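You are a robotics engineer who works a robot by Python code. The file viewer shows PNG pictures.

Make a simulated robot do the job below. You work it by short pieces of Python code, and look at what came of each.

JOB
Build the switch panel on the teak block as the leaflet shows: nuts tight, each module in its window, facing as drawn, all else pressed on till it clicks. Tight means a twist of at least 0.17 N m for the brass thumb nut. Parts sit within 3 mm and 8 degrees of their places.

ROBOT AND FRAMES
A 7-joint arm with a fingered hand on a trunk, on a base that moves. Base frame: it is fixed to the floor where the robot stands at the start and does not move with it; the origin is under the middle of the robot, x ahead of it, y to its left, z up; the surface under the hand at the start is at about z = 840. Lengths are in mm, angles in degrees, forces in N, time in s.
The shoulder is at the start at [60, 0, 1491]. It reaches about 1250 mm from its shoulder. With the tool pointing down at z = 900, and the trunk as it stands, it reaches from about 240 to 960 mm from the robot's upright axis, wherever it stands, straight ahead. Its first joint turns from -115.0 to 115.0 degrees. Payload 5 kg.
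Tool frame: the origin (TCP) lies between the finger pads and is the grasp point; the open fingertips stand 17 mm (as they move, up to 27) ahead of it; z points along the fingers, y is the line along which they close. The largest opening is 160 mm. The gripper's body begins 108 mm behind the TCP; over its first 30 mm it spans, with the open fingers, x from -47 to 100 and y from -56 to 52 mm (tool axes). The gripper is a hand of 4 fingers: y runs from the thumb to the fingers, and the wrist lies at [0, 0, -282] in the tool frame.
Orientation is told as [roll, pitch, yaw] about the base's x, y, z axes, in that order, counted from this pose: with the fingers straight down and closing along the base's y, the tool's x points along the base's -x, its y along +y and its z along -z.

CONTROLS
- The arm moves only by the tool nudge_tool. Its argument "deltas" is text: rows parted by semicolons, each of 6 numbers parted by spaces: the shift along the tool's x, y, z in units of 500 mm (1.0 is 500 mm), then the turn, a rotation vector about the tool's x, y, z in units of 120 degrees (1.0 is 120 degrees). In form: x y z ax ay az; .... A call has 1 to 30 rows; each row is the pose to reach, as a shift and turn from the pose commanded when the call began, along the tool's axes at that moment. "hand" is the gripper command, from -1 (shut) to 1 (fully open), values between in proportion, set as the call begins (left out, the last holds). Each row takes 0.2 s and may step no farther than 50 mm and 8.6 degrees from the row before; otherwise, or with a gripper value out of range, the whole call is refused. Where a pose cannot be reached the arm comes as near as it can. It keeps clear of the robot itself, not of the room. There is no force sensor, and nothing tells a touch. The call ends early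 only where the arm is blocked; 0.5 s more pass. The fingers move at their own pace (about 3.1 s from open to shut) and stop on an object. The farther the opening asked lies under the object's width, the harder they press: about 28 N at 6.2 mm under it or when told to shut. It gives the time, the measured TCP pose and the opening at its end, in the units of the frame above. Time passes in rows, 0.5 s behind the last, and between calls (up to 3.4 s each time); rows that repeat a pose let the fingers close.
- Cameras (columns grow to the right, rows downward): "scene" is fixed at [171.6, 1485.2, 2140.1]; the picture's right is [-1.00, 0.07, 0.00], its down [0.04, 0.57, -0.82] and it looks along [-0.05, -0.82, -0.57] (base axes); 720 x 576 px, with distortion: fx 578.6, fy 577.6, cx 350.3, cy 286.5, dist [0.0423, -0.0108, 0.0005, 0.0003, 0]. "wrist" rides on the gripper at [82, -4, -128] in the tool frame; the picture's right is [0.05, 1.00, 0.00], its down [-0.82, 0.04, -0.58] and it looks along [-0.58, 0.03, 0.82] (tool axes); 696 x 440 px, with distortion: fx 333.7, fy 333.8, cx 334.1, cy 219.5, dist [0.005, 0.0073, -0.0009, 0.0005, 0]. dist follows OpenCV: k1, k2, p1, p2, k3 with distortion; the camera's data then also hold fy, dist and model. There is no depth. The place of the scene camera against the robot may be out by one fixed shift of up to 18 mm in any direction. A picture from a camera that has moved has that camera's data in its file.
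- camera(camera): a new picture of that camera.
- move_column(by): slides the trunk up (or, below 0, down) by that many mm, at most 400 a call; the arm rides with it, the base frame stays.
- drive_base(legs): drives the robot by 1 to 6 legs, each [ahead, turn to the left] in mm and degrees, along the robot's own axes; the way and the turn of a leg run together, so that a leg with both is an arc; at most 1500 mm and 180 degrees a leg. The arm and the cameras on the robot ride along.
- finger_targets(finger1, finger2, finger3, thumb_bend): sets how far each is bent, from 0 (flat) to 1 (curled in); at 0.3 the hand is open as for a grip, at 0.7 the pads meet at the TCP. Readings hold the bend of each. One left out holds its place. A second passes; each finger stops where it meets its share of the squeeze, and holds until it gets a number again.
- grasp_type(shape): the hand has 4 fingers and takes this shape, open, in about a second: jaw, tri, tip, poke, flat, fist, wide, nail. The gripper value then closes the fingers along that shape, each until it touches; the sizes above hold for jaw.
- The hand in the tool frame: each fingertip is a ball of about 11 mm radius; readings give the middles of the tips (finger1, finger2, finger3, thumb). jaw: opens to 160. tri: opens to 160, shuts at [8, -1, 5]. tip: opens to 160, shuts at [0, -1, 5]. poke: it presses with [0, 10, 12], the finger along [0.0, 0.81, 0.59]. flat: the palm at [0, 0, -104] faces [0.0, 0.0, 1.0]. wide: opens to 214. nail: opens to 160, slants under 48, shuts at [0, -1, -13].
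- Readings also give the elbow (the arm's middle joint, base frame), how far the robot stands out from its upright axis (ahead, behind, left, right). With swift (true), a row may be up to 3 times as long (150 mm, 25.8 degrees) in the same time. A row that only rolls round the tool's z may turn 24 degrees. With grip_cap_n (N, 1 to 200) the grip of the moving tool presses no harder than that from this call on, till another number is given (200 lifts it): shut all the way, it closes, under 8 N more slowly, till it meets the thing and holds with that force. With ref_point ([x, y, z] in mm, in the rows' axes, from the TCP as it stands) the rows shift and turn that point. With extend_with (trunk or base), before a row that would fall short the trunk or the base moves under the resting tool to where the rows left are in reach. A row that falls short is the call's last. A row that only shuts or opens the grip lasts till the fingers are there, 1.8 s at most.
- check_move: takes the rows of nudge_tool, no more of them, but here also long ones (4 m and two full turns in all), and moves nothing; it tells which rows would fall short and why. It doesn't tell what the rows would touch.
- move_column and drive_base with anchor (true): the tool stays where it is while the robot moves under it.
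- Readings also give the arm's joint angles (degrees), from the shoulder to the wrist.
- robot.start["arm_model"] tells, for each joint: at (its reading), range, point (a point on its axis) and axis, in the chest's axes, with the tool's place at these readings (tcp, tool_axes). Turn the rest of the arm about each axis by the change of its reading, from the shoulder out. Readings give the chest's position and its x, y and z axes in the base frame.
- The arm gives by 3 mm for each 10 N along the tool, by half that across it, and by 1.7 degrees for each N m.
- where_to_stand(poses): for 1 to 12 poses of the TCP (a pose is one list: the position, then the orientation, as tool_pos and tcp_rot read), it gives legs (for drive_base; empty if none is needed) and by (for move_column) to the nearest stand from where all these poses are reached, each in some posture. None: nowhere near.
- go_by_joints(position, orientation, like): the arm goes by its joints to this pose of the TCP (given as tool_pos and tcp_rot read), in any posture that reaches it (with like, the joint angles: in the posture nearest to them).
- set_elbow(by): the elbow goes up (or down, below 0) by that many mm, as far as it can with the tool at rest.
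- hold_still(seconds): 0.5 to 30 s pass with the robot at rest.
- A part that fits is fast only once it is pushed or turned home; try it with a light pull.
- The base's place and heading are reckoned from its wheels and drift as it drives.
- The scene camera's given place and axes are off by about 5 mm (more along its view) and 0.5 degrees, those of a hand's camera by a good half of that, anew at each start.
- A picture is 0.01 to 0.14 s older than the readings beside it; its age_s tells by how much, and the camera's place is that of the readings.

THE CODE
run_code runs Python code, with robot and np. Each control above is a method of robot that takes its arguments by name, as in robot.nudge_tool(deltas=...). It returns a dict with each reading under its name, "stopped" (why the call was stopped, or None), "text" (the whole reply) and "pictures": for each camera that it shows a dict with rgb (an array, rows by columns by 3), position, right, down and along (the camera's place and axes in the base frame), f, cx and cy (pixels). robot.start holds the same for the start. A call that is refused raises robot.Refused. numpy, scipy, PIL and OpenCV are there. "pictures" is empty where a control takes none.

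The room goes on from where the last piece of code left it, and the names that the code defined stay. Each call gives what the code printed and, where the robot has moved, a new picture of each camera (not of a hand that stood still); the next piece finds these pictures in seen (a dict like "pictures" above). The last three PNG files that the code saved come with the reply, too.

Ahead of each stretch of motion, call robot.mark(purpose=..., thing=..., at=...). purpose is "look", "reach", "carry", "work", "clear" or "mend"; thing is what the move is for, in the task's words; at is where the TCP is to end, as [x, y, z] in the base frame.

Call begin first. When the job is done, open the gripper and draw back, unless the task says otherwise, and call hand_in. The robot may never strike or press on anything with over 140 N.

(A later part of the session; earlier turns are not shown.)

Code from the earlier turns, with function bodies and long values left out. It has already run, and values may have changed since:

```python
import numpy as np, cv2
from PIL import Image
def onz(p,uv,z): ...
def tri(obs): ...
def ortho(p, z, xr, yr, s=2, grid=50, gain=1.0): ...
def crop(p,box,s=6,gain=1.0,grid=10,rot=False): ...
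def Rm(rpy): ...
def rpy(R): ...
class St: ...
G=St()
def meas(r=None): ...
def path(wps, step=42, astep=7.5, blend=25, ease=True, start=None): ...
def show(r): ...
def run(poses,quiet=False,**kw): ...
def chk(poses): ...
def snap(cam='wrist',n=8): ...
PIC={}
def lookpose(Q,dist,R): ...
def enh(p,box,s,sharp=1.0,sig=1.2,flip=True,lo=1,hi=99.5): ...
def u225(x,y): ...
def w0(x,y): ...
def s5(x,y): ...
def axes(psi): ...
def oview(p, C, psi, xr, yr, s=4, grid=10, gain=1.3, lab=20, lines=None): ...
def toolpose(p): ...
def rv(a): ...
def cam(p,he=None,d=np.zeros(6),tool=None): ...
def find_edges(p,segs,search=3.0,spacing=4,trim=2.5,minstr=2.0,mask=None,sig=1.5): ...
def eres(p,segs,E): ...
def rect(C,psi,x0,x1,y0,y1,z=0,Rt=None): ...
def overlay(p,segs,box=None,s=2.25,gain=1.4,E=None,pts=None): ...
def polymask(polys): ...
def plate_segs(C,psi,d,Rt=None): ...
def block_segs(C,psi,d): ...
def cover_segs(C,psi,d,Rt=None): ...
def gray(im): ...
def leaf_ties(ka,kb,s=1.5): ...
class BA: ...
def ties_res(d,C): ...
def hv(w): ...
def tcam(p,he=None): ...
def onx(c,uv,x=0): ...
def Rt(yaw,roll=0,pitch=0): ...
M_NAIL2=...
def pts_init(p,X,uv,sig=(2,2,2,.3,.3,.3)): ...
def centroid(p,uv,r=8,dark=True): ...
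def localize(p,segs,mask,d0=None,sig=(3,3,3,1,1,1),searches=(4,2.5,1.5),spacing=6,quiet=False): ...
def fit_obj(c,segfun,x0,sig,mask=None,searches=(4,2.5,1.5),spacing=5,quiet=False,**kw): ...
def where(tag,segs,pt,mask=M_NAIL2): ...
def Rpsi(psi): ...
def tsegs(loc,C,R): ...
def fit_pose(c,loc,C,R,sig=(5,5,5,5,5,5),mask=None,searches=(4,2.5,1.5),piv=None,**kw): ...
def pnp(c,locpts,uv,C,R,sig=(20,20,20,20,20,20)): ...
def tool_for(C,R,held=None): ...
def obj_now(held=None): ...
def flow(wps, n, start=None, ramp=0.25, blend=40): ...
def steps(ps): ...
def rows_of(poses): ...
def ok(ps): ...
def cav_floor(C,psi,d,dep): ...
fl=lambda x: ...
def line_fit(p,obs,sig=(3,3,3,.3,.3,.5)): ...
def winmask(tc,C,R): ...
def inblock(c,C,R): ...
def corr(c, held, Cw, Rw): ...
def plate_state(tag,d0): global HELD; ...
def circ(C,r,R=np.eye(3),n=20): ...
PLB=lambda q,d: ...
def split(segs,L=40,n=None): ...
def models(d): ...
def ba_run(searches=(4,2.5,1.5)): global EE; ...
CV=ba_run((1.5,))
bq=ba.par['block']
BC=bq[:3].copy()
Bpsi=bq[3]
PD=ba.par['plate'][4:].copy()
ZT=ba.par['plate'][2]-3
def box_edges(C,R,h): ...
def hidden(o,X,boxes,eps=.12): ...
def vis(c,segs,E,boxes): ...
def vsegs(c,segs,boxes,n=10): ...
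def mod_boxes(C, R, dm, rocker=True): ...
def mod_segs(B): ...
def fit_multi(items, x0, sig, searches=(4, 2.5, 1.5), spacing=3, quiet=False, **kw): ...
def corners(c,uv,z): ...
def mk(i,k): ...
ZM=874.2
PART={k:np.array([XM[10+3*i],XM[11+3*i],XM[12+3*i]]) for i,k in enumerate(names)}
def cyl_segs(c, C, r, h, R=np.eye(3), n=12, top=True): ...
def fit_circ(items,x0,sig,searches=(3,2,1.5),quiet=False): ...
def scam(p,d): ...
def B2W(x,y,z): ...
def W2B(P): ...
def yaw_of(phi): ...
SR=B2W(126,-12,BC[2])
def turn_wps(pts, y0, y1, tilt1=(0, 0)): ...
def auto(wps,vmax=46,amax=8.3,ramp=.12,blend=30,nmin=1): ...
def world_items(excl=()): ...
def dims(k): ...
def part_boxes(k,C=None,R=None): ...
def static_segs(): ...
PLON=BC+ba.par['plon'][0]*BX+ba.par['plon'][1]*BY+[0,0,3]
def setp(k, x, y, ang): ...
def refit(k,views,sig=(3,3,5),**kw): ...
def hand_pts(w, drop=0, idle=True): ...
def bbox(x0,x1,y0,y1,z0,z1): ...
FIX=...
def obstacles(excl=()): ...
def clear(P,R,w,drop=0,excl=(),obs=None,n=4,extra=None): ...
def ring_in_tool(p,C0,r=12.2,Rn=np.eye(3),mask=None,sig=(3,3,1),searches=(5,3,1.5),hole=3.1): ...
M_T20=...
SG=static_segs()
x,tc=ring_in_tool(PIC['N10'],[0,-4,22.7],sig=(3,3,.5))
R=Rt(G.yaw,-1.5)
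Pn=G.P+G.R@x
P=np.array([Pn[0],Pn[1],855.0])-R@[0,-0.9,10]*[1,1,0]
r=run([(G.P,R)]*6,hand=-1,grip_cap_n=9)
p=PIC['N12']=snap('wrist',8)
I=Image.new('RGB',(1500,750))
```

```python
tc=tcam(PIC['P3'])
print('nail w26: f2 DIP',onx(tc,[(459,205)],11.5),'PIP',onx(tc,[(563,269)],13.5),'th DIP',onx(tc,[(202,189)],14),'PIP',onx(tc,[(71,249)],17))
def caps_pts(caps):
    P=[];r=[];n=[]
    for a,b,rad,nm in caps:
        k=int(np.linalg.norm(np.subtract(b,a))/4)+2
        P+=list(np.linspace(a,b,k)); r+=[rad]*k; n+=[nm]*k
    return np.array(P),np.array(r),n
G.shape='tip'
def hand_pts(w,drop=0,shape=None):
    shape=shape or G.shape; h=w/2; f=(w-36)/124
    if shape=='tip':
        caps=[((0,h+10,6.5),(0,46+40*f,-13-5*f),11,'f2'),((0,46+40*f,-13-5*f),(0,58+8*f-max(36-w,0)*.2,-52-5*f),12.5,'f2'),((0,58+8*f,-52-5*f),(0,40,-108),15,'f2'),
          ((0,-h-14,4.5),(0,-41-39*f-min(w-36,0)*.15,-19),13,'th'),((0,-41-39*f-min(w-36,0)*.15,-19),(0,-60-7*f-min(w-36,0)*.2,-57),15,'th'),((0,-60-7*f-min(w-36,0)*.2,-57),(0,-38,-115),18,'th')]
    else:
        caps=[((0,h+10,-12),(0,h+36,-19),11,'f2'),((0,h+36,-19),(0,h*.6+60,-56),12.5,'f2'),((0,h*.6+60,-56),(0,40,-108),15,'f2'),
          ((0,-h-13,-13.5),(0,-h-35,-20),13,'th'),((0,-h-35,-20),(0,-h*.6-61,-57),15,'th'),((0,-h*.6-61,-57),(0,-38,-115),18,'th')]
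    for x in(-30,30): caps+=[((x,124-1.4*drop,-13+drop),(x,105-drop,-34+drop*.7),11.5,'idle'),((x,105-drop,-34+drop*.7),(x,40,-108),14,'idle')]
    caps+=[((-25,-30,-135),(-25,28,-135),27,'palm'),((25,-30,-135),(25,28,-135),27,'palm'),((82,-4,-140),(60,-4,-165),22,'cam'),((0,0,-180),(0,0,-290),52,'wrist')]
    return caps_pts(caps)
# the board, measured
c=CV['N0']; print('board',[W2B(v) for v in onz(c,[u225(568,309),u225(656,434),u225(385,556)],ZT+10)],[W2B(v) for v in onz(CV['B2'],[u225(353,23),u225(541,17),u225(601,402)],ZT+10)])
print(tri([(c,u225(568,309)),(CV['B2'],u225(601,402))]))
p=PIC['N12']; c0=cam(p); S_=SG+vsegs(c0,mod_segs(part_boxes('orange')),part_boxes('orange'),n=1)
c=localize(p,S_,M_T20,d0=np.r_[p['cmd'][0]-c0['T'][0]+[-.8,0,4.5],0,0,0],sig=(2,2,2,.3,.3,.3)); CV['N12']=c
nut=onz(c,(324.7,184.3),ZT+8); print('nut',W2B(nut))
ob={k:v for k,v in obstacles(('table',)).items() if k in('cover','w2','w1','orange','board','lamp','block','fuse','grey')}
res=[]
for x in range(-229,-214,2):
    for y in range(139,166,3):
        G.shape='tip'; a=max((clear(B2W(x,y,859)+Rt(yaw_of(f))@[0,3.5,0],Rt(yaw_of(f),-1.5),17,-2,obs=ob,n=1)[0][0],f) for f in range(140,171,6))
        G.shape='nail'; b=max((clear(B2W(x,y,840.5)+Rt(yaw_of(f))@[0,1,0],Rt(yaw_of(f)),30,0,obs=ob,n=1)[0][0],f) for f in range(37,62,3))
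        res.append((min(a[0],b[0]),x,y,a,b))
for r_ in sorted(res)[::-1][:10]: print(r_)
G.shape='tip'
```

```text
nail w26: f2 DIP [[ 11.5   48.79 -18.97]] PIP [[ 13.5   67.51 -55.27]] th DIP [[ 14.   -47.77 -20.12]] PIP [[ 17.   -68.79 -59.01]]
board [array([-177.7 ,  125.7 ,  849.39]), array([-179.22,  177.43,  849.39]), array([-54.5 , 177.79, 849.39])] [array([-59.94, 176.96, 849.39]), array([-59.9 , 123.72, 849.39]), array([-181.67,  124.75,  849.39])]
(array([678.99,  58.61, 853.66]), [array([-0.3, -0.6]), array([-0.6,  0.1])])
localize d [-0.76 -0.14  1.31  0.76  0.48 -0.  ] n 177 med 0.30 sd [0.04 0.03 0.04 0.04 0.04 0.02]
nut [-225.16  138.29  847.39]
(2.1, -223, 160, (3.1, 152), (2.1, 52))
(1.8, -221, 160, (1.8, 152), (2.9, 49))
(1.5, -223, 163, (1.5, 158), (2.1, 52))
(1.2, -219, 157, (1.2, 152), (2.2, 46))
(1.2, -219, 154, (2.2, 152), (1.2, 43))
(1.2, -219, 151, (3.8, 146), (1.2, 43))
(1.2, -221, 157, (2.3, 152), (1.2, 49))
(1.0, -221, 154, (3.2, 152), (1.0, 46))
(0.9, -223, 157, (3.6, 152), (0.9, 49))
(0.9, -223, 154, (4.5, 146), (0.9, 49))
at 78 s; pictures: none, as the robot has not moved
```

```python
zb=853.2
print([W2B(v) for v in onz(CV['N0'],[u225(568,309),u225(656,434),u225(385,556)],zb)],[W2B(v) for v in onz(CV['B2'],[u225(353,23),u225(541,17),u225(601,402)],zb)])
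FIX['board']=[bbox(-180,-60,124,175,ZT,zb)]; FIX['lamp']=[bbox(-167,-132,135,164,ZT,ZT+26),bbox(-162,-137,137,163,ZT,899)]; FIX['fuse']=[bbox(-99,-83,132,167,ZT,866)]
ob={k:v for k,v in obstacles(('table',)).items() if k in('cover','w2','w1','orange','board','lamp','block','fuse','grey')}
res=[]
for x in range(-227,-204,2):
    for y in range(145,176,3):
        if min(np.linalg.norm(np.clip(np.abs((B2W(x,y,845)-C)@Rb)-h,0,None)) for C,Rb,h in ob['orange'][1:2])<14: continue
        G.shape='tip'; a=max((clear(B2W(x,y,859)+Rt(yaw_of(f))@[0,3.5,0],Rt(yaw_of(f),-1.5),17,-2,obs=ob,n=1)[0],f) for f in range(140,177,6))
        G.shape='nail'; b=max((clear(B2W(x,y,840.5)+Rt(yaw_of(f))@[0,1,0],Rt(yaw_of(f)),30,0,obs=ob,n=1)[0],f) for f in range(37,65,3))
        res.append((min(a[0][0],b[0][0]),x,y,a,b))
for r_ in sorted(res)[::-1][:10]: print(r_)
G.shape='tip'
segs=sum([box_edges(*b) for k in('board','lamp','fuse') for b in FIX[k]],[])
overlay(CV['N0'],segs,box=(130,60,430,290),s=5).save('a.png')
```

```text
[array([-179.26,  124.84,  853.2 ]), array([-180.76,  175.71,  853.2 ]), array([-58.11, 176.06, 853.2 ])] [array([-59.8 , 175.27, 853.2 ]), array([-59.76, 122.83, 853.2 ]), array([-179.69,  123.85,  853.2 ])]
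(2.1, -223, 160, ((3.1, 'lamp', 'th'), 152), ((2.1, 'w2', 'th'), 52))
(1.8, -221, 160, ((1.8, 'lamp', 'th'), 152), ((2.9, 'cover', 'th'), 49))
(1.5, -223, 163, ((1.5, 'lamp', 'th'), 158), ((2.1, 'orange', 'f2'), 52))
(1.2, -219, 157, ((1.2, 'lamp', 'th'), 152), ((2.2, 'w2', 'th'), 46))
(1.2, -221, 157, ((2.3, 'lamp', 'th'), 152), ((1.2, 'w2', 'th'), 49))
(1.0, -221, 154, ((3.2, 'lamp', 'th'), 152), ((1.0, 'cover', 'th'), 46))
(0.9, -219, 154, ((2.2, 'lamp', 'th'), 152), ((0.9, 'board', 'f2'), 43))
(0.9, -223, 157, ((3.6, 'lamp', 'th'), 152), ((0.9, 'cover', 'th'), 49))
(0.9, -223, 154, ((4.5, 'orange', 'f2'), 146), ((0.9, 'cover', 'th'), 49))
(0.9, -225, 160, ((4.5, 'lamp', 'th'), 152), ((0.9, 'cover', 'th'), 52))
at 78 s; pictures: a.png
```

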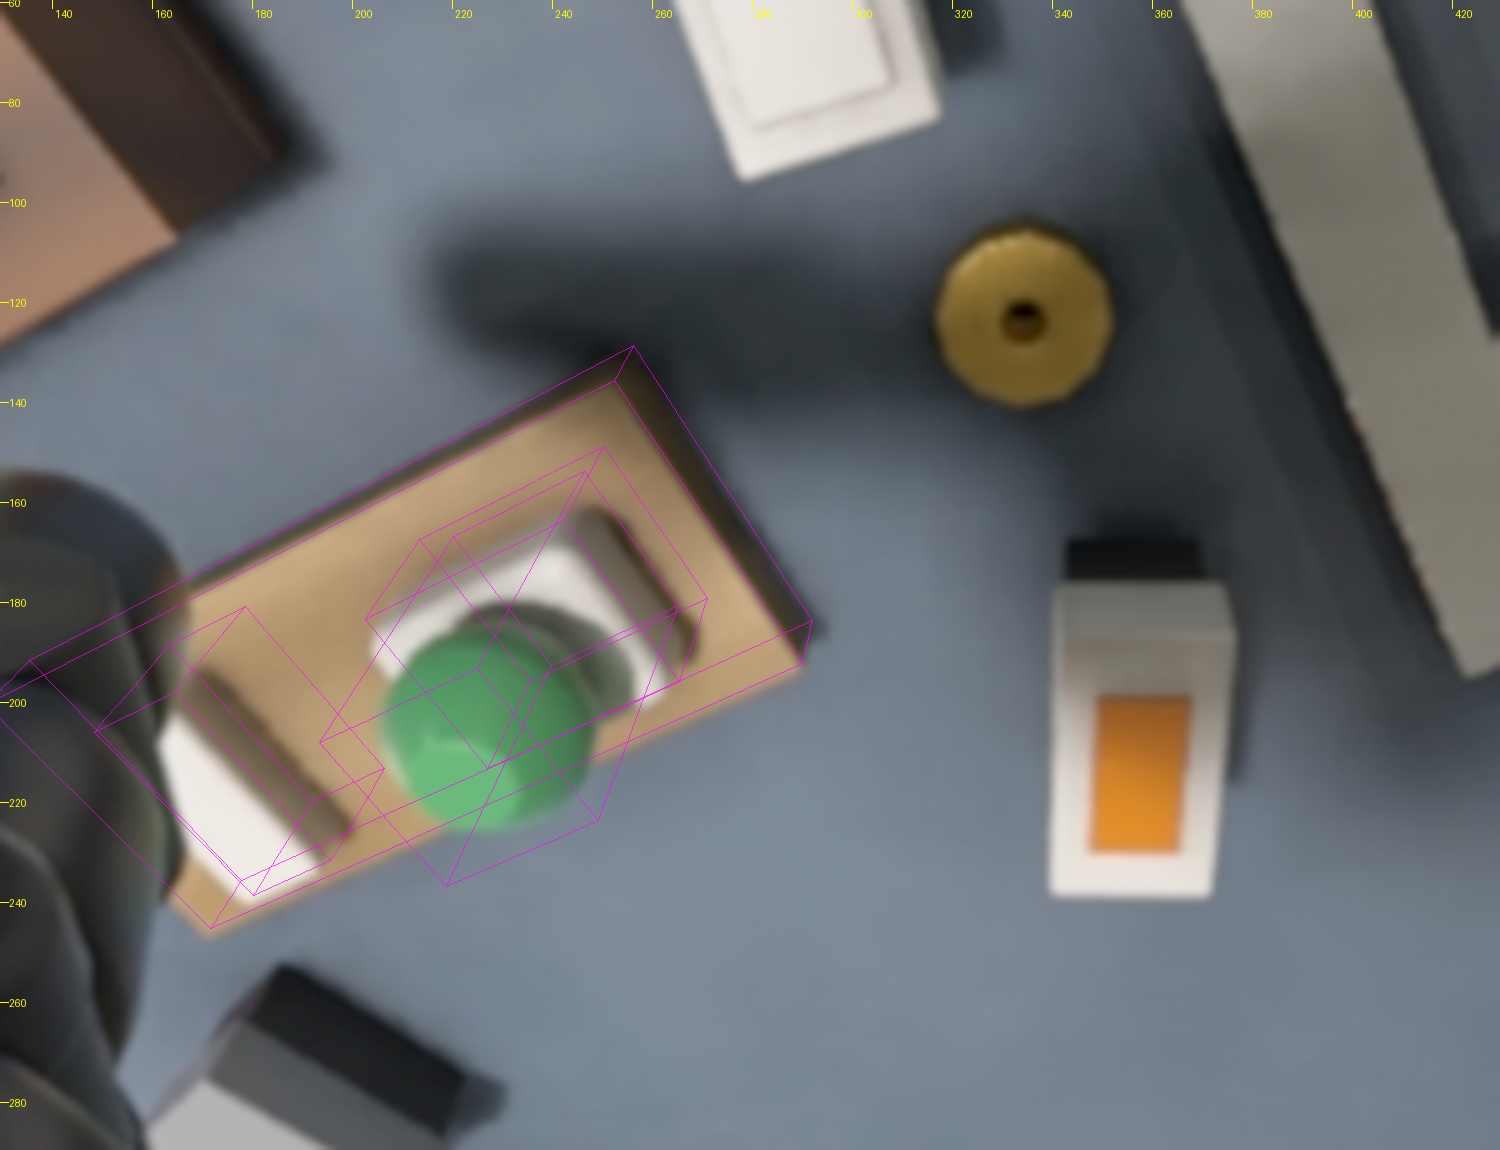

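```python
robot.mark(purpose='mend',thing='brass thumb nut',at=[float(v) for v in B2W(-221,159.5,857)])
r=robot.finger_targets(finger1=0,finger3=0); G.last=r
c=CV['N12']; Pt,Rtool=c['T']; nt=Rtool.T@(nut-Pt); print(nt)
G.yaw=yaw_of(153); R=Rt(G.yaw,-1.5); tgt=B2W(-221,160.3,nut[2])
P=G.P+(tgt-nut)+G.R@nt-R@nt; P[2]=856.3
r=run(flow([(P,R)],6,ramp=.3)); print(r['fingertips'])
p=PIC['N13']=snap('wrist',8)
r=run([(G.P,R)],hand=hv(25))
P=G.P.copy()
r=run([(P+[0,0,dz],R) for dz in (6,18,40,62,80,88)])
p=PIC['N14']=snap('wrist',10)
Image.fromarray(PIC['N13']['rgb']).resize((1566,990),Image.BICUBIC).save('a.png')
c=CV['N14']=localize(p,SG,M_T20,sig=(2,2,2,.3,.3,.3))
x=fit_circ([(c,M_T20,lambda x:(circ(x,12.2,n=12)+circ(x,3.1,n=6),[]))],[*tgt[:2],848],[3,3,.3],searches=(6,3,1.5)); N1=x; print(W2B(x))
overlay(c,SG+circ(x,12.2)+sum([vsegs(c,s,b) for k,s,b in world_items()],[])).save('b.png')
```

```text
[-0.45 -2.89 13.84]
t=80.6 pos [731.2, 86.8, 859.3] rot [1.2, -0.2, -48.3] w 138.9 err [-0.3  0.3  3. ] aerr [-0.3  0.1 -0.3] stopped None
[[30.1, 124.9, -14.7], [0.4, 13.5, 6.2], [-29.9, 125.7, -15.8], [-0.5, -25.6, 3.9]]
t=81.9 pos [731.4, 87.3, 857.7] rot [1.4, -0.3, -48.3] w 24.7 err [-0.1  0.8  1.4] aerr [-0.3 -0.1 -0.3] stopped None
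t=83.6 pos [732.9, 87.2, 944.4] rot [1.6, -0.3, -48.2] w 25.2 err [1.4 0.7 0.1] aerr [-0.2 -0.3 -0.2] stopped None
localize d [-0.07 -0.09  3.12 -0.1  -0.3  -0.05] n 174 med 0.28 sd [0.12 0.15 0.12 0.08 0.08 0.02]
fit [728.09  84.65 848.26] n [60] med [0.18] sd [0.09 0.09 0.28]
[-221.43  160.72  848.26]
at 84 s; pictures: scene, wrist, a.png, b.png
```

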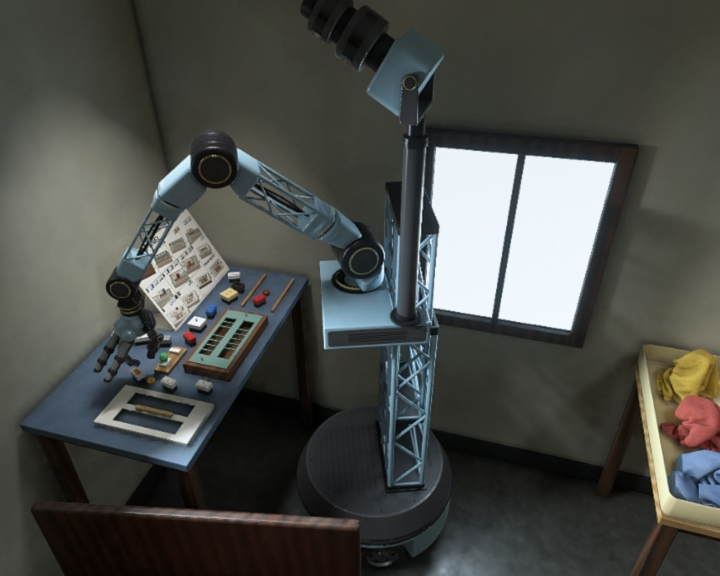

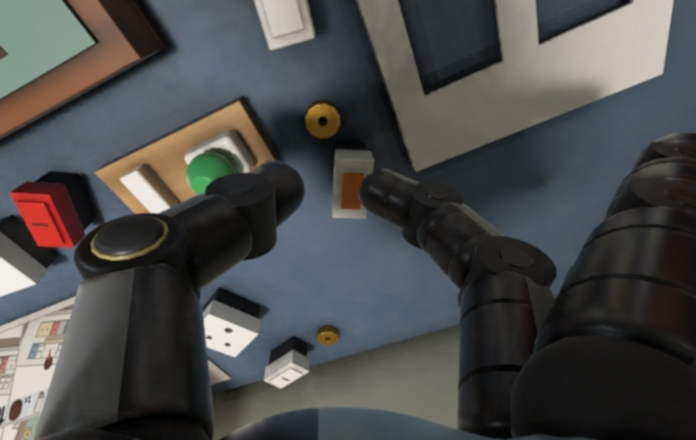

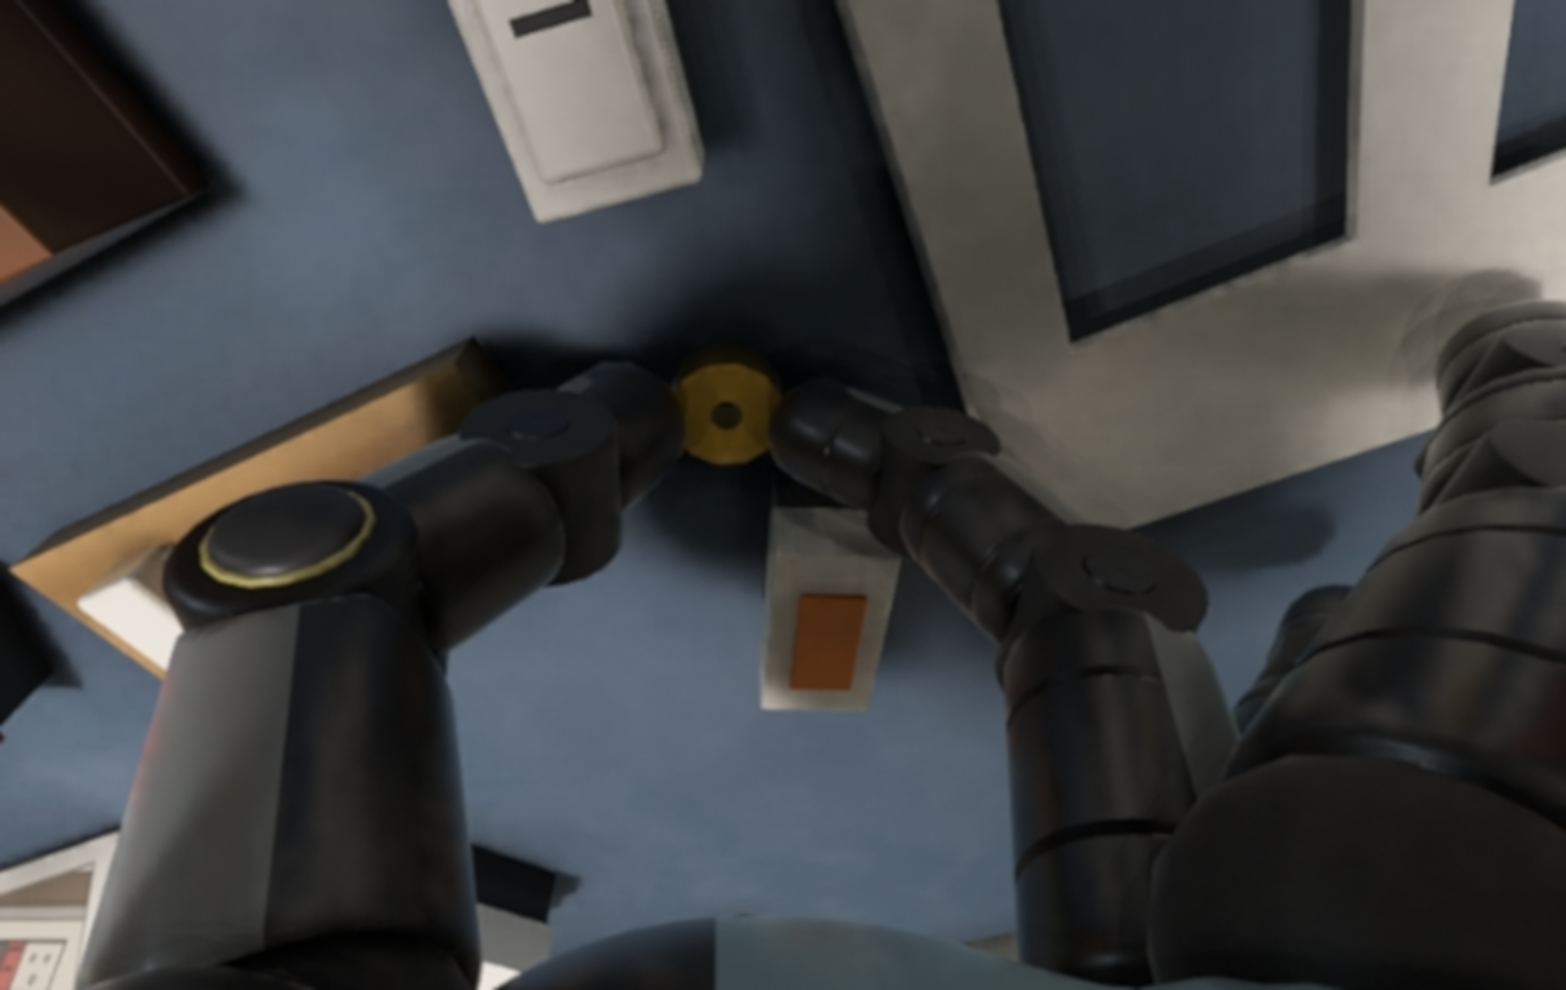

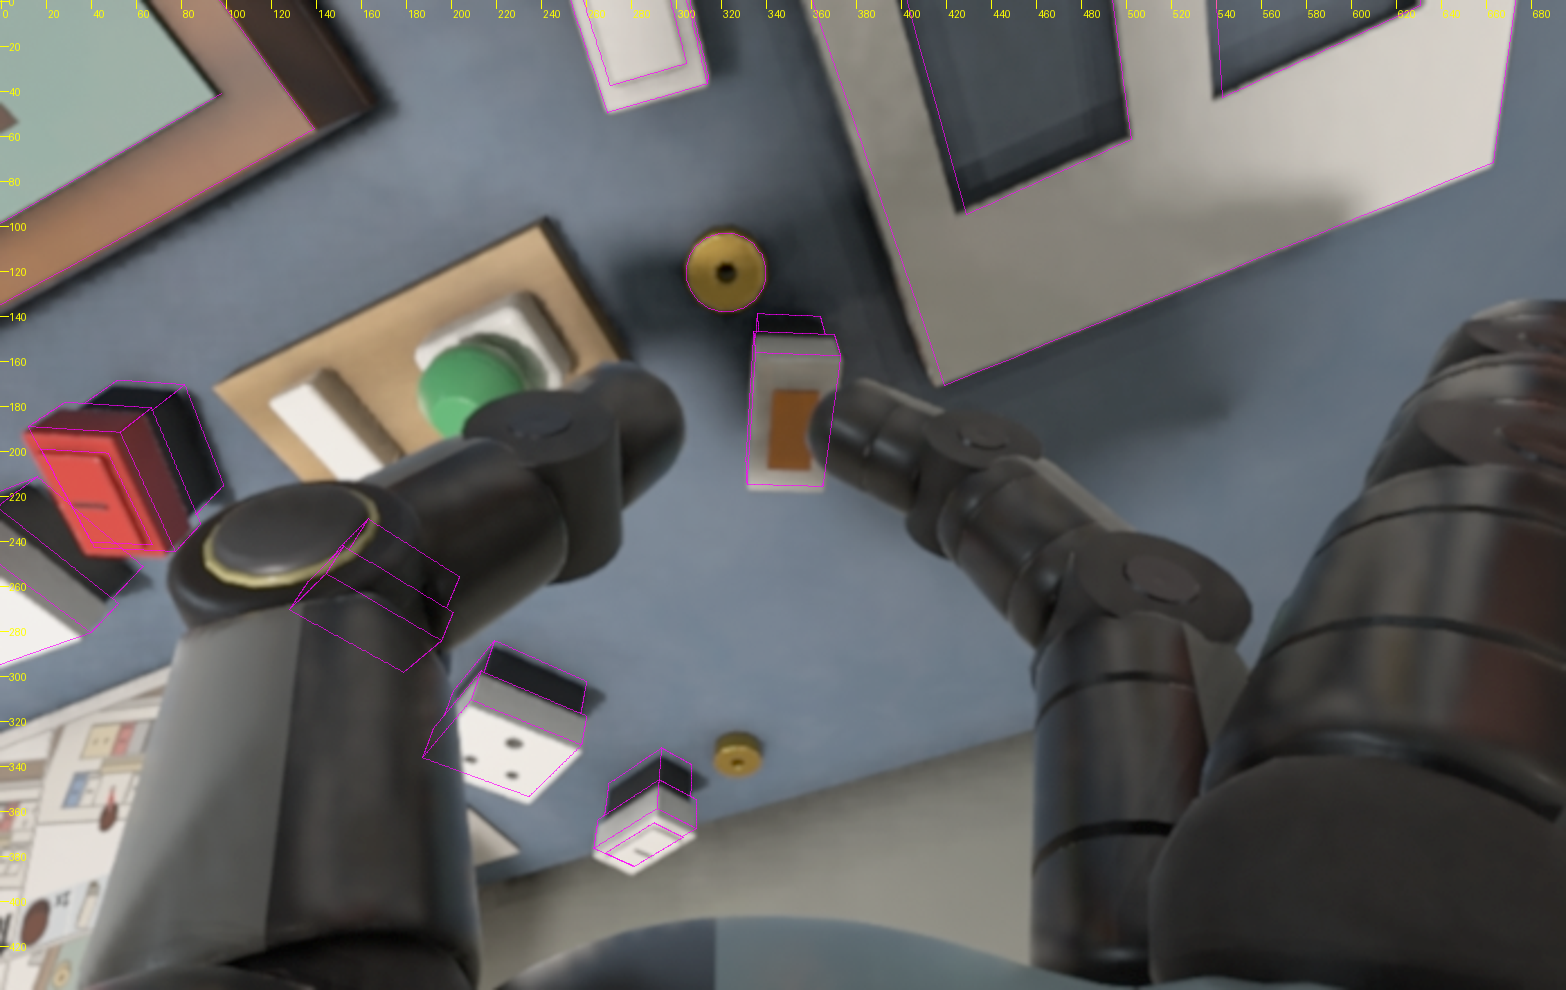

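```python
robot.mark(purpose='reach',thing='brass thumb nut',at=[float(N1[0]),float(N1[1]),840.])
r=robot.grasp_type(shape='nail'); G.last=r; G.shape='nail'
y0=G.yaw; G.yaw=yaw_of(50); R=Rt(G.yaw)
Pg=np.array([N1[0],N1[1],840.])+R@[0,1.0,0]+[.5,-.3,0]
print(clear(Pg,R,30,excl=('table',)))
ps=auto([(Pg+[0,0,100],Rt((y0+G.yaw)/2)),(Pg+[0,0,82],R),(Pg+[0,0,50],R)],blend=12)
r=run(ps,hand=hv(30),grip_cap_n=5); print(len(ps),r['fingertips'])
p=PIC['N15']=snap('wrist',10)
x,tc=ring_in_tool(p,[0,-1,43],sig=(3,3,.7))
overlay(tc,circ(x,12.2)+circ(x,3.1),gain=1.8).save('a.png')
```

```text
[(3.1, 'cover', 'th'), (3.4, 'w2', 'th'), (5.1, 'orange', 'f2'), (11.9, 'board', 'f2')]
t=88.0 pos [728.0, 83.0, 890.6] rot [-0.2, 0.0, -151.0] w 30.5 err [-1.1 -0.5  0.6] aerr [0.2 0.1 0. ] stopped None
15 [[30.6, 118.4, -9.3], [0.4, 25.0, -12.0], [-29.7, 122.7, -13.7], [-0.2, -28.0, -13.2]]
fit [-0.57 -1.08 46.32] n [74] med [0.46] sd [0.22 0.06 0.48]
at 88 s; pictures: scene, wrist, a.png
```

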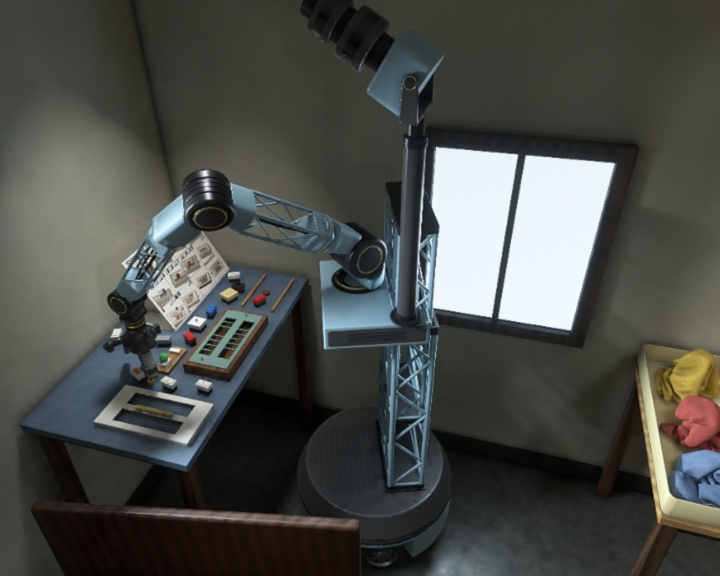

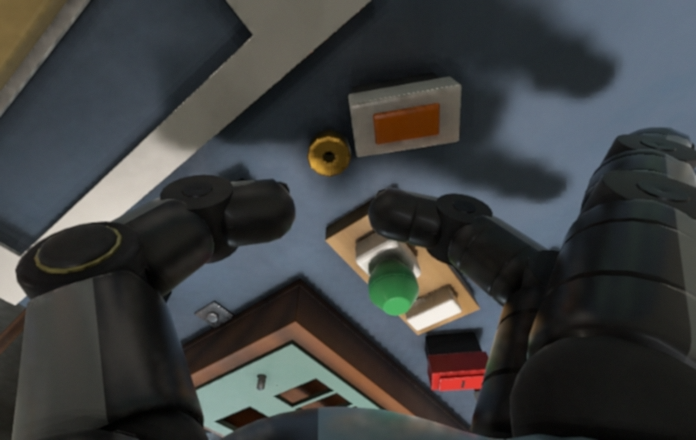

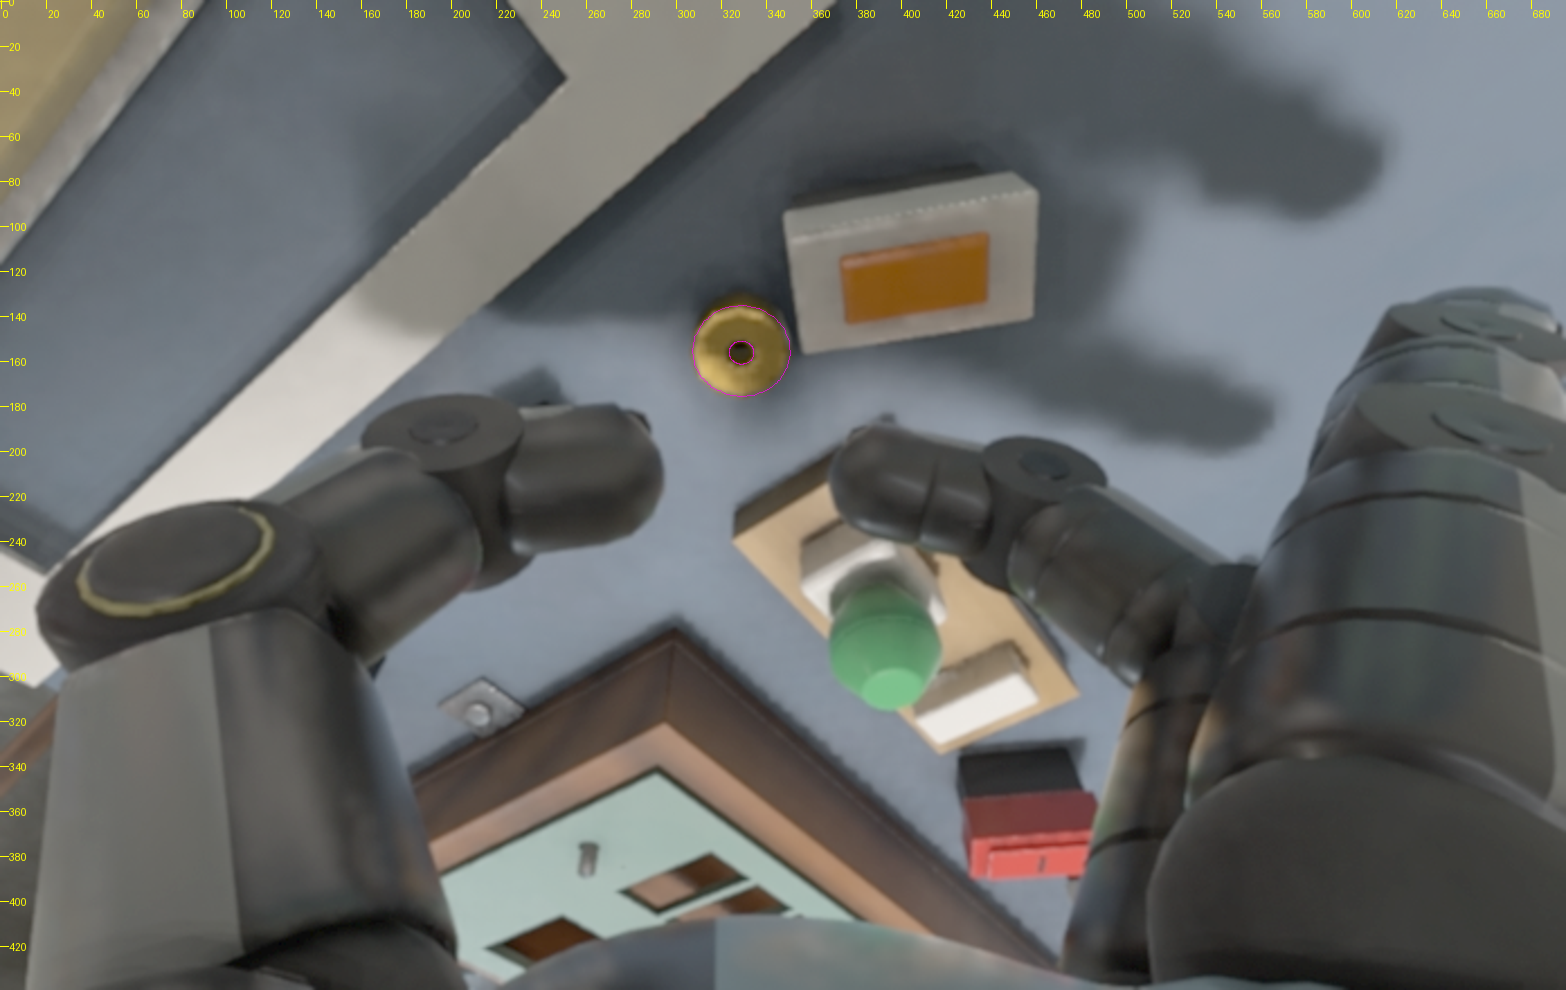

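```python
P=G.P+G.R@[0.4,-0.2,0]; R=Rt(G.yaw,-0.5); P[2]=837.3
r=run([(P+[0,0,dz],R) for dz in (42,27,14,6,2,0)]); print(r['fingertips'])
PIC['N16']=snap('wrist',6)
r=run([(G.P,R)]*4,hand=-1,grip_cap_n=5); print(r['fingertips'])
r=robot.finger_targets(finger1=0,finger3=0); G.last=r; print(r['fingertips'])
PIC['N17']=snap('wrist',6)
r=run([(P+[0,0,dz],R) for dz in (4,9,16)]); print(r['fingertips'])
p=PIC['N18']=snap('wrist',8)
I=Image.new('RGB',(1500,500))
for i,v in enumerate(('N16','N17','N18')): I.paste(crop(PIC[v],(267,135,392,260),4,gain=2),(500*i,0))
I.save('a.png')
```

```text
t=89.5 pos [729.5, 85.0, 838.4] rot [0.4, 0.3, -151.1] w 30.4 err [0.2 1.2 1.1] aerr [ 0.2 -0.2 -0.1] stopped None
[[30.3, 125.5, -15.1], [0.4, 25.0, -12.0], [-29.7, 124.5, -15.2], [-0.2, -28.0, -13.2]]
t=90.8 pos [729.5, 83.9, 838.3] rot [0.8, 0.4, -151.1] w 19.1 err [0.2 0.1 1. ] aerr [-0.1 -0.5 -0.1] stopped None
[[30.3, 118.2, -9.2], [0.3, 17.9, -12.6], [-30.2, 117.8, -8.8], [0.1, -23.2, -15.1]]
[[30.1, 123.9, -13.9], [0.3, 17.9, -12.6], [-30.0, 119.7, -10.7], [0.1, -23.2, -15.1]]
t=92.8 pos [728.4, 84.5, 851.8] rot [0.6, 0.2, -151.0] w 136.8 err [-0.9  0.7 -1.5] aerr [ 0.  -0.2  0. ] stopped None
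[[30.3, 124.6, -14.9], [0.3, 17.9, -12.6], [-29.3, 118.2, -9.1], [0.1, -23.2, -15.1]]
at 93 s; pictures: scene, wrist, a.png
```

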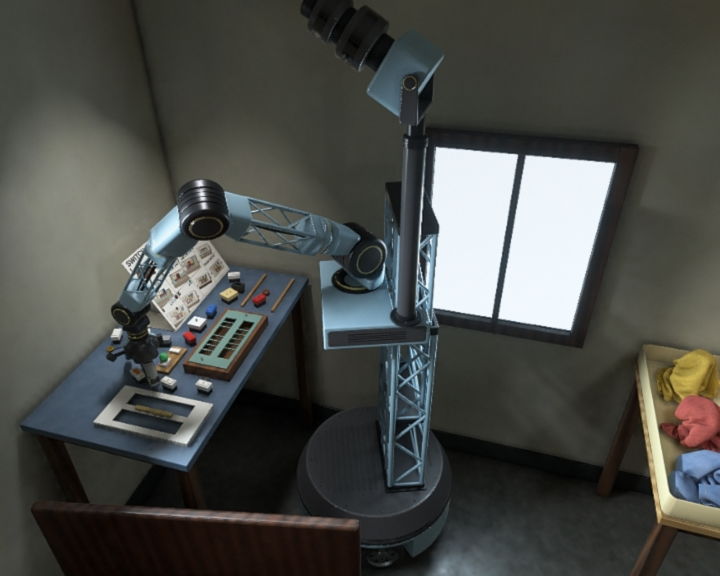

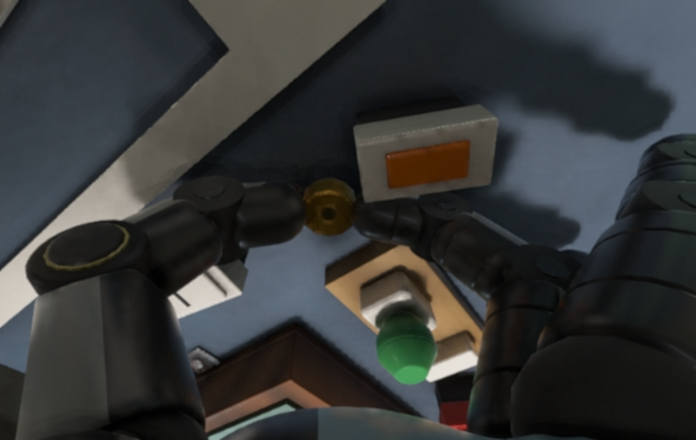

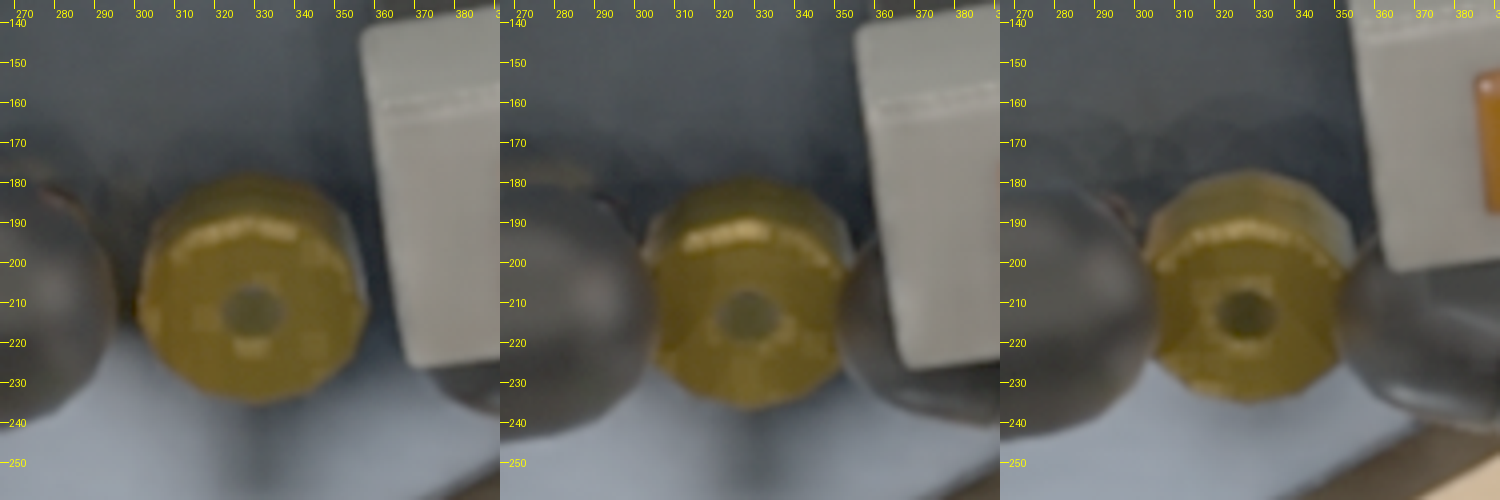

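```python
robot.mark(purpose='carry',thing='brass thumb nut',at=[float(SR[0]),float(SR[1]),893.])
P0=G.P.copy(); y0=G.yaw; G.yaw=48.
up=[(P0+[0,0,40],G.R)]
w=[(P0+[0,0,45],G.R),(P0+[-10,-10,80],Rt(y0+12)),(B2W(-80,90,940),Rt(y0+75)),(B2W(30,35,935),Rt(y0+140)),(np.array([SR[0],SR[1],925.]),Rt(G.yaw-4)),(np.array([SR[0],SR[1],903.]),Rt(G.yaw))]
ps=auto(w,blend=18,ramp=.08); print(len(ps),steps(ps))
print(min(clear(P,R,19,4,excl=('table',),n=1)[0] for P,R in ps[2:]))
if len(ps)>30: ps=flow(w,30,ramp=.05,blend=18); print(steps(ps))
if steps(ps)[1]<8.55 and ok(ps):
    r=run(ps); print(r['text'])
    p=PIC['R1']=snap('wrist',24)
    crop(p,(255,135,405,265),8,gain=1.6).save('a.png')
```

```text
27 (np.float64(34.57298476933516), np.float64(8.141941101045745))
(21.0, 'block', 'th')
t=98.6 pos [442.2, -177.7, 904.0] rot [-0.1, -0.3, 47.9] w 136.8 err [ 0.  -0.1  1. ] aerr [ 0.2 -0.3 -0.1] stopped None
clock: 98.6
tool_pos: [442.2, -177.7, 904.0]
tcp_rot: [-0.1, -0.3, 47.9]
gripper_width: 136.8
shape: fingers
bend: [0.01, 0.72, 0.06, 0.55]
fingertips: [[30.3, 124.6, -14.9], [0.3, 17.9, -12.6], [-30.0, 120.6, -9.4], [0.1, -23.2, -15.1]]
joint angles: [34.7, 33.9, 10.5, 138.2, -34.8, 9.8, -129.5]
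elbow: [324.6, -170.1, 1633.2]
joints allow a turn about the tool's z of: [360.0, -80.0]
trunk travel left (down, up): [-596.0, 394.0]
robot x, y, heading: [-1.0, -0.3, 0.3]
stands out: [519.0, 310.0, 350.0, 350.0]
chest position: [-0.1, 0.3, 1241.7]
chest axes: [[1.0, 0.0, 0.0001], [0.0, 1.0, -0.0001], [-0.0001, 0.0001, 1.0]]
at 99 s; pictures: scene, wrist, a.png
```

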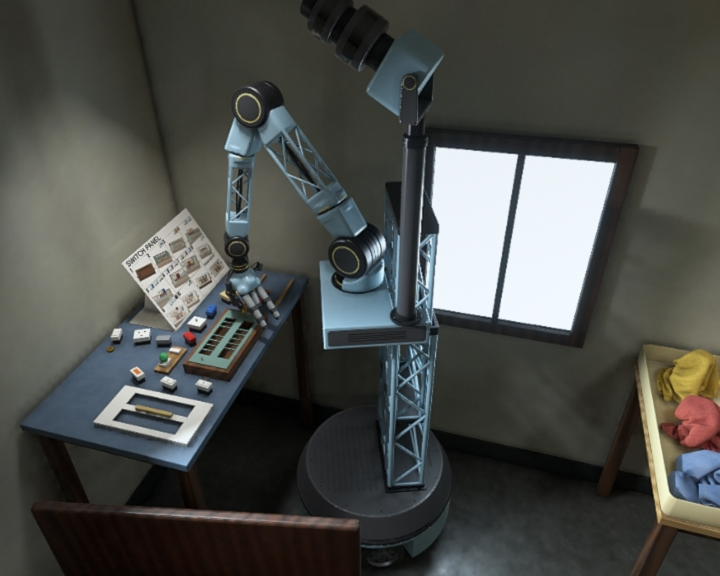

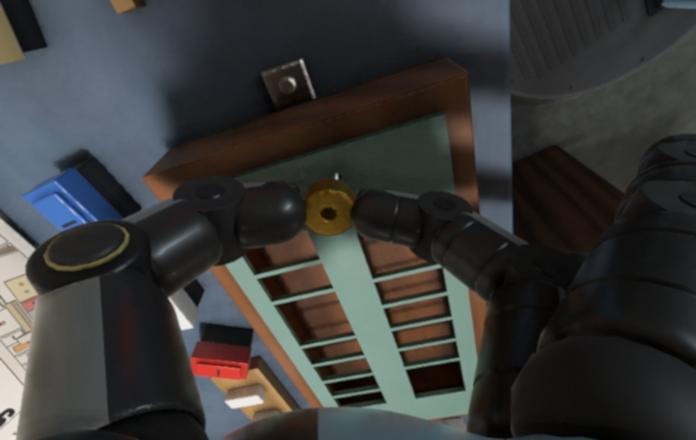

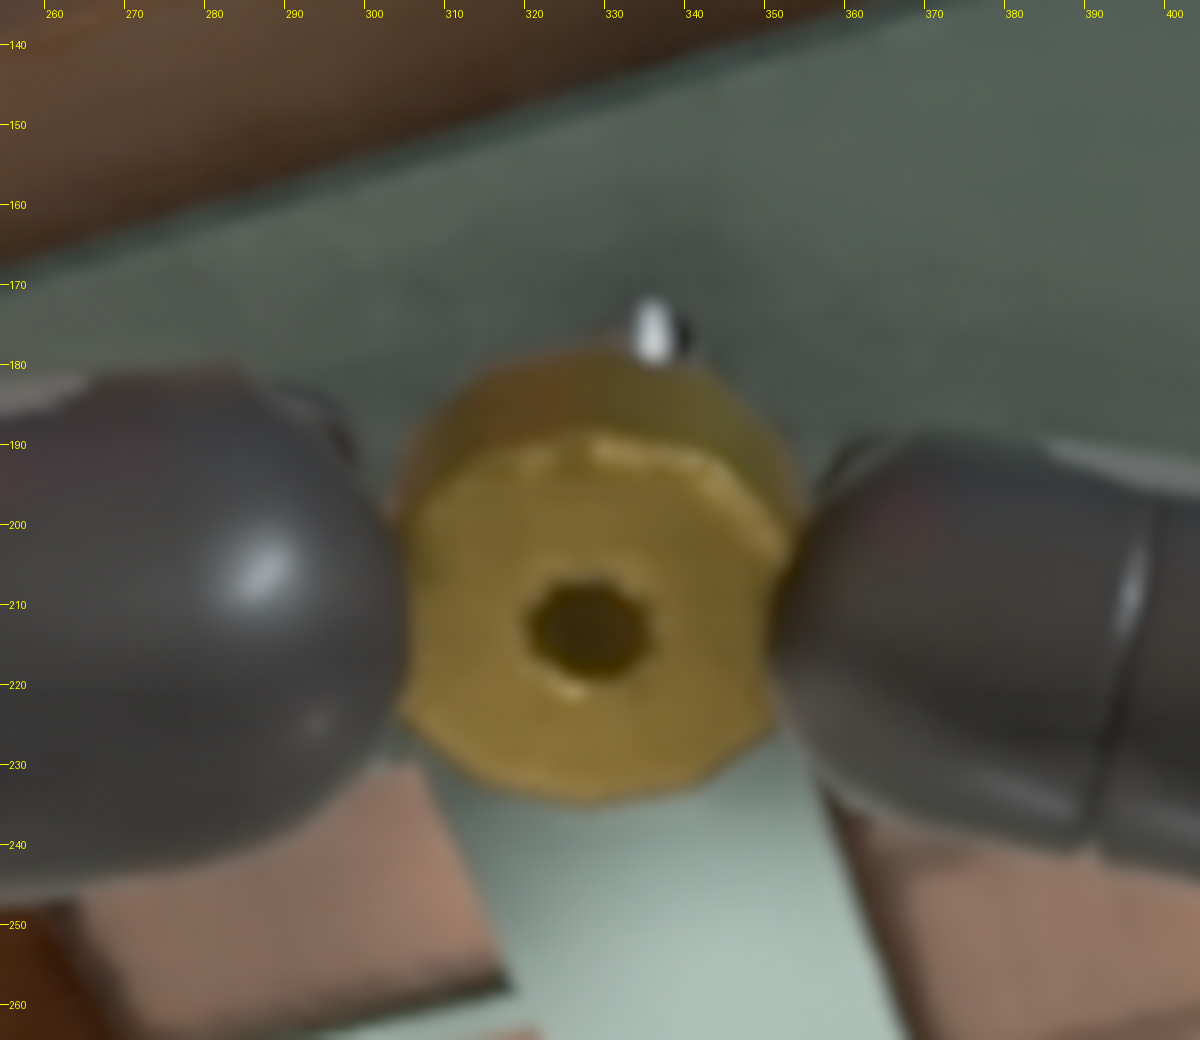

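```python
def nut_segs(tc,x,r,h):
    Rn=rv([x[3],x[4],0])@np.diag([1,-1,-1.])
    return cyl_segs(tc,x[:3],r,h,Rn,n=12)+circ(x[:3],3.2,Rn,6)
def nut_segs_fixed(x,r,h):
    Rn=rv([x[3],x[4],0])@np.diag([1,-1,-1.]); b=circ(x[:3]-h*Rn[:,2],r,Rn,12)
    return circ(x[:3],r,Rn,12)+b[:2]+b[-2:]+circ(x[:3],3.2,Rn,6)
MN=polymask([[(200,170),(290,180),(303,195),(309,205),(309,222),(295,245),(200,260)],[(450,180),(362,185),(352,197),(347,210),(349,228),(360,245),(450,260)]])
tc=tcam(PIC['N16'])
y=fit_circ([(tc,polymask([[(355,130),(400,130),(400,230),(362,230)]]),lambda x:(nut_segs_fixed(np.r_[x[:3],.5,0],x[3],x[4]),[]))],[0,-.8,-7.5,12.2,8],[2,2,.1,1,1],searches=(2,1.5)); NR,NH=y[3],y[4]
tc=tcam(PIC['R1'])
x=fit_circ([(tc,MN,lambda x:(nut_segs_fixed(x,NR,NH),[]))],[y[0],-1.2,-7.7,0,-4],[.4,2,.4,3,8],searches=(2,1.5)); NUTH=x
Rn=rv([x[3],x[4],0]); nb=x[:3]+NH*Rn[:,2]; print('nut bottom centre in tool',nb)
I=Image.new('RGB',(1500,700)); I.paste(overlay(tcam(PIC['N16']),nut_segs_fixed(np.r_[y[:3],.5,0],NR,NH),box=(292,170,367,240),s=10,gain=2),(0,0)); I.paste(overlay(tc,nut_segs_fixed(x,NR,NH),box=(292,170,367,240),s=10,gain=2),(750,0)); I.save('a.png')
M_NN=M_NAIL2|polymask([[(295,170),(360,170),(360,240),(295,240)]])
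def base_segs(): return split(block_segs(BC,Bpsi,bq[4:])[:4],n=4)+split(plate_segs(PLON,Bpsi,PD)[:4],n=3)+plate_segs(PLON,Bpsi,PD)[4:]
c=CV['R1']=localize(PIC['R1'],base_segs(),M_NN,sig=(2,2,2,.3,.3,.3),searches=(3,2,1.5),spacing=4); Pt,Rtool=c['T']
print('stud top in tool',Rtool.T@(SR+[0,0,14]-Pt),'true-cmd',Pt-G.P,rpy(Rtool))
overlay(c,base_segs()+circ(SR+[0,0,3],3)+circ(SR+[0,0,14],3),box=(130,40,530,430),s=3.5,gain=1.8).save('b.png')
```

```text
fit [-0.74 -0.28 -7.51 12.7  10.13] n [69] med [0.4] sd [0.09 0.04 0.1  0.04 0.27]
fit [  0.13  -0.59  -7.38  -5.23 -20.56] n [70] med [0.19] sd [0.14 0.05 0.23 0.81 0.58]
nut bottom centre in tool [-3.42  0.31  2.06]
localize d [-0.82  0.04 -0.57 -0.03 -0.13  0.04] n 749 med 0.28 sd [0.04 0.04 0.07 0.02 0.03 0.02]
stud top in tool [-0.95  0.94  9.58] true-cmd [-0.   -1.37  0.12] [-0.16 -0.39 47.93]
at 99 s; pictures: a.png, b.png
```

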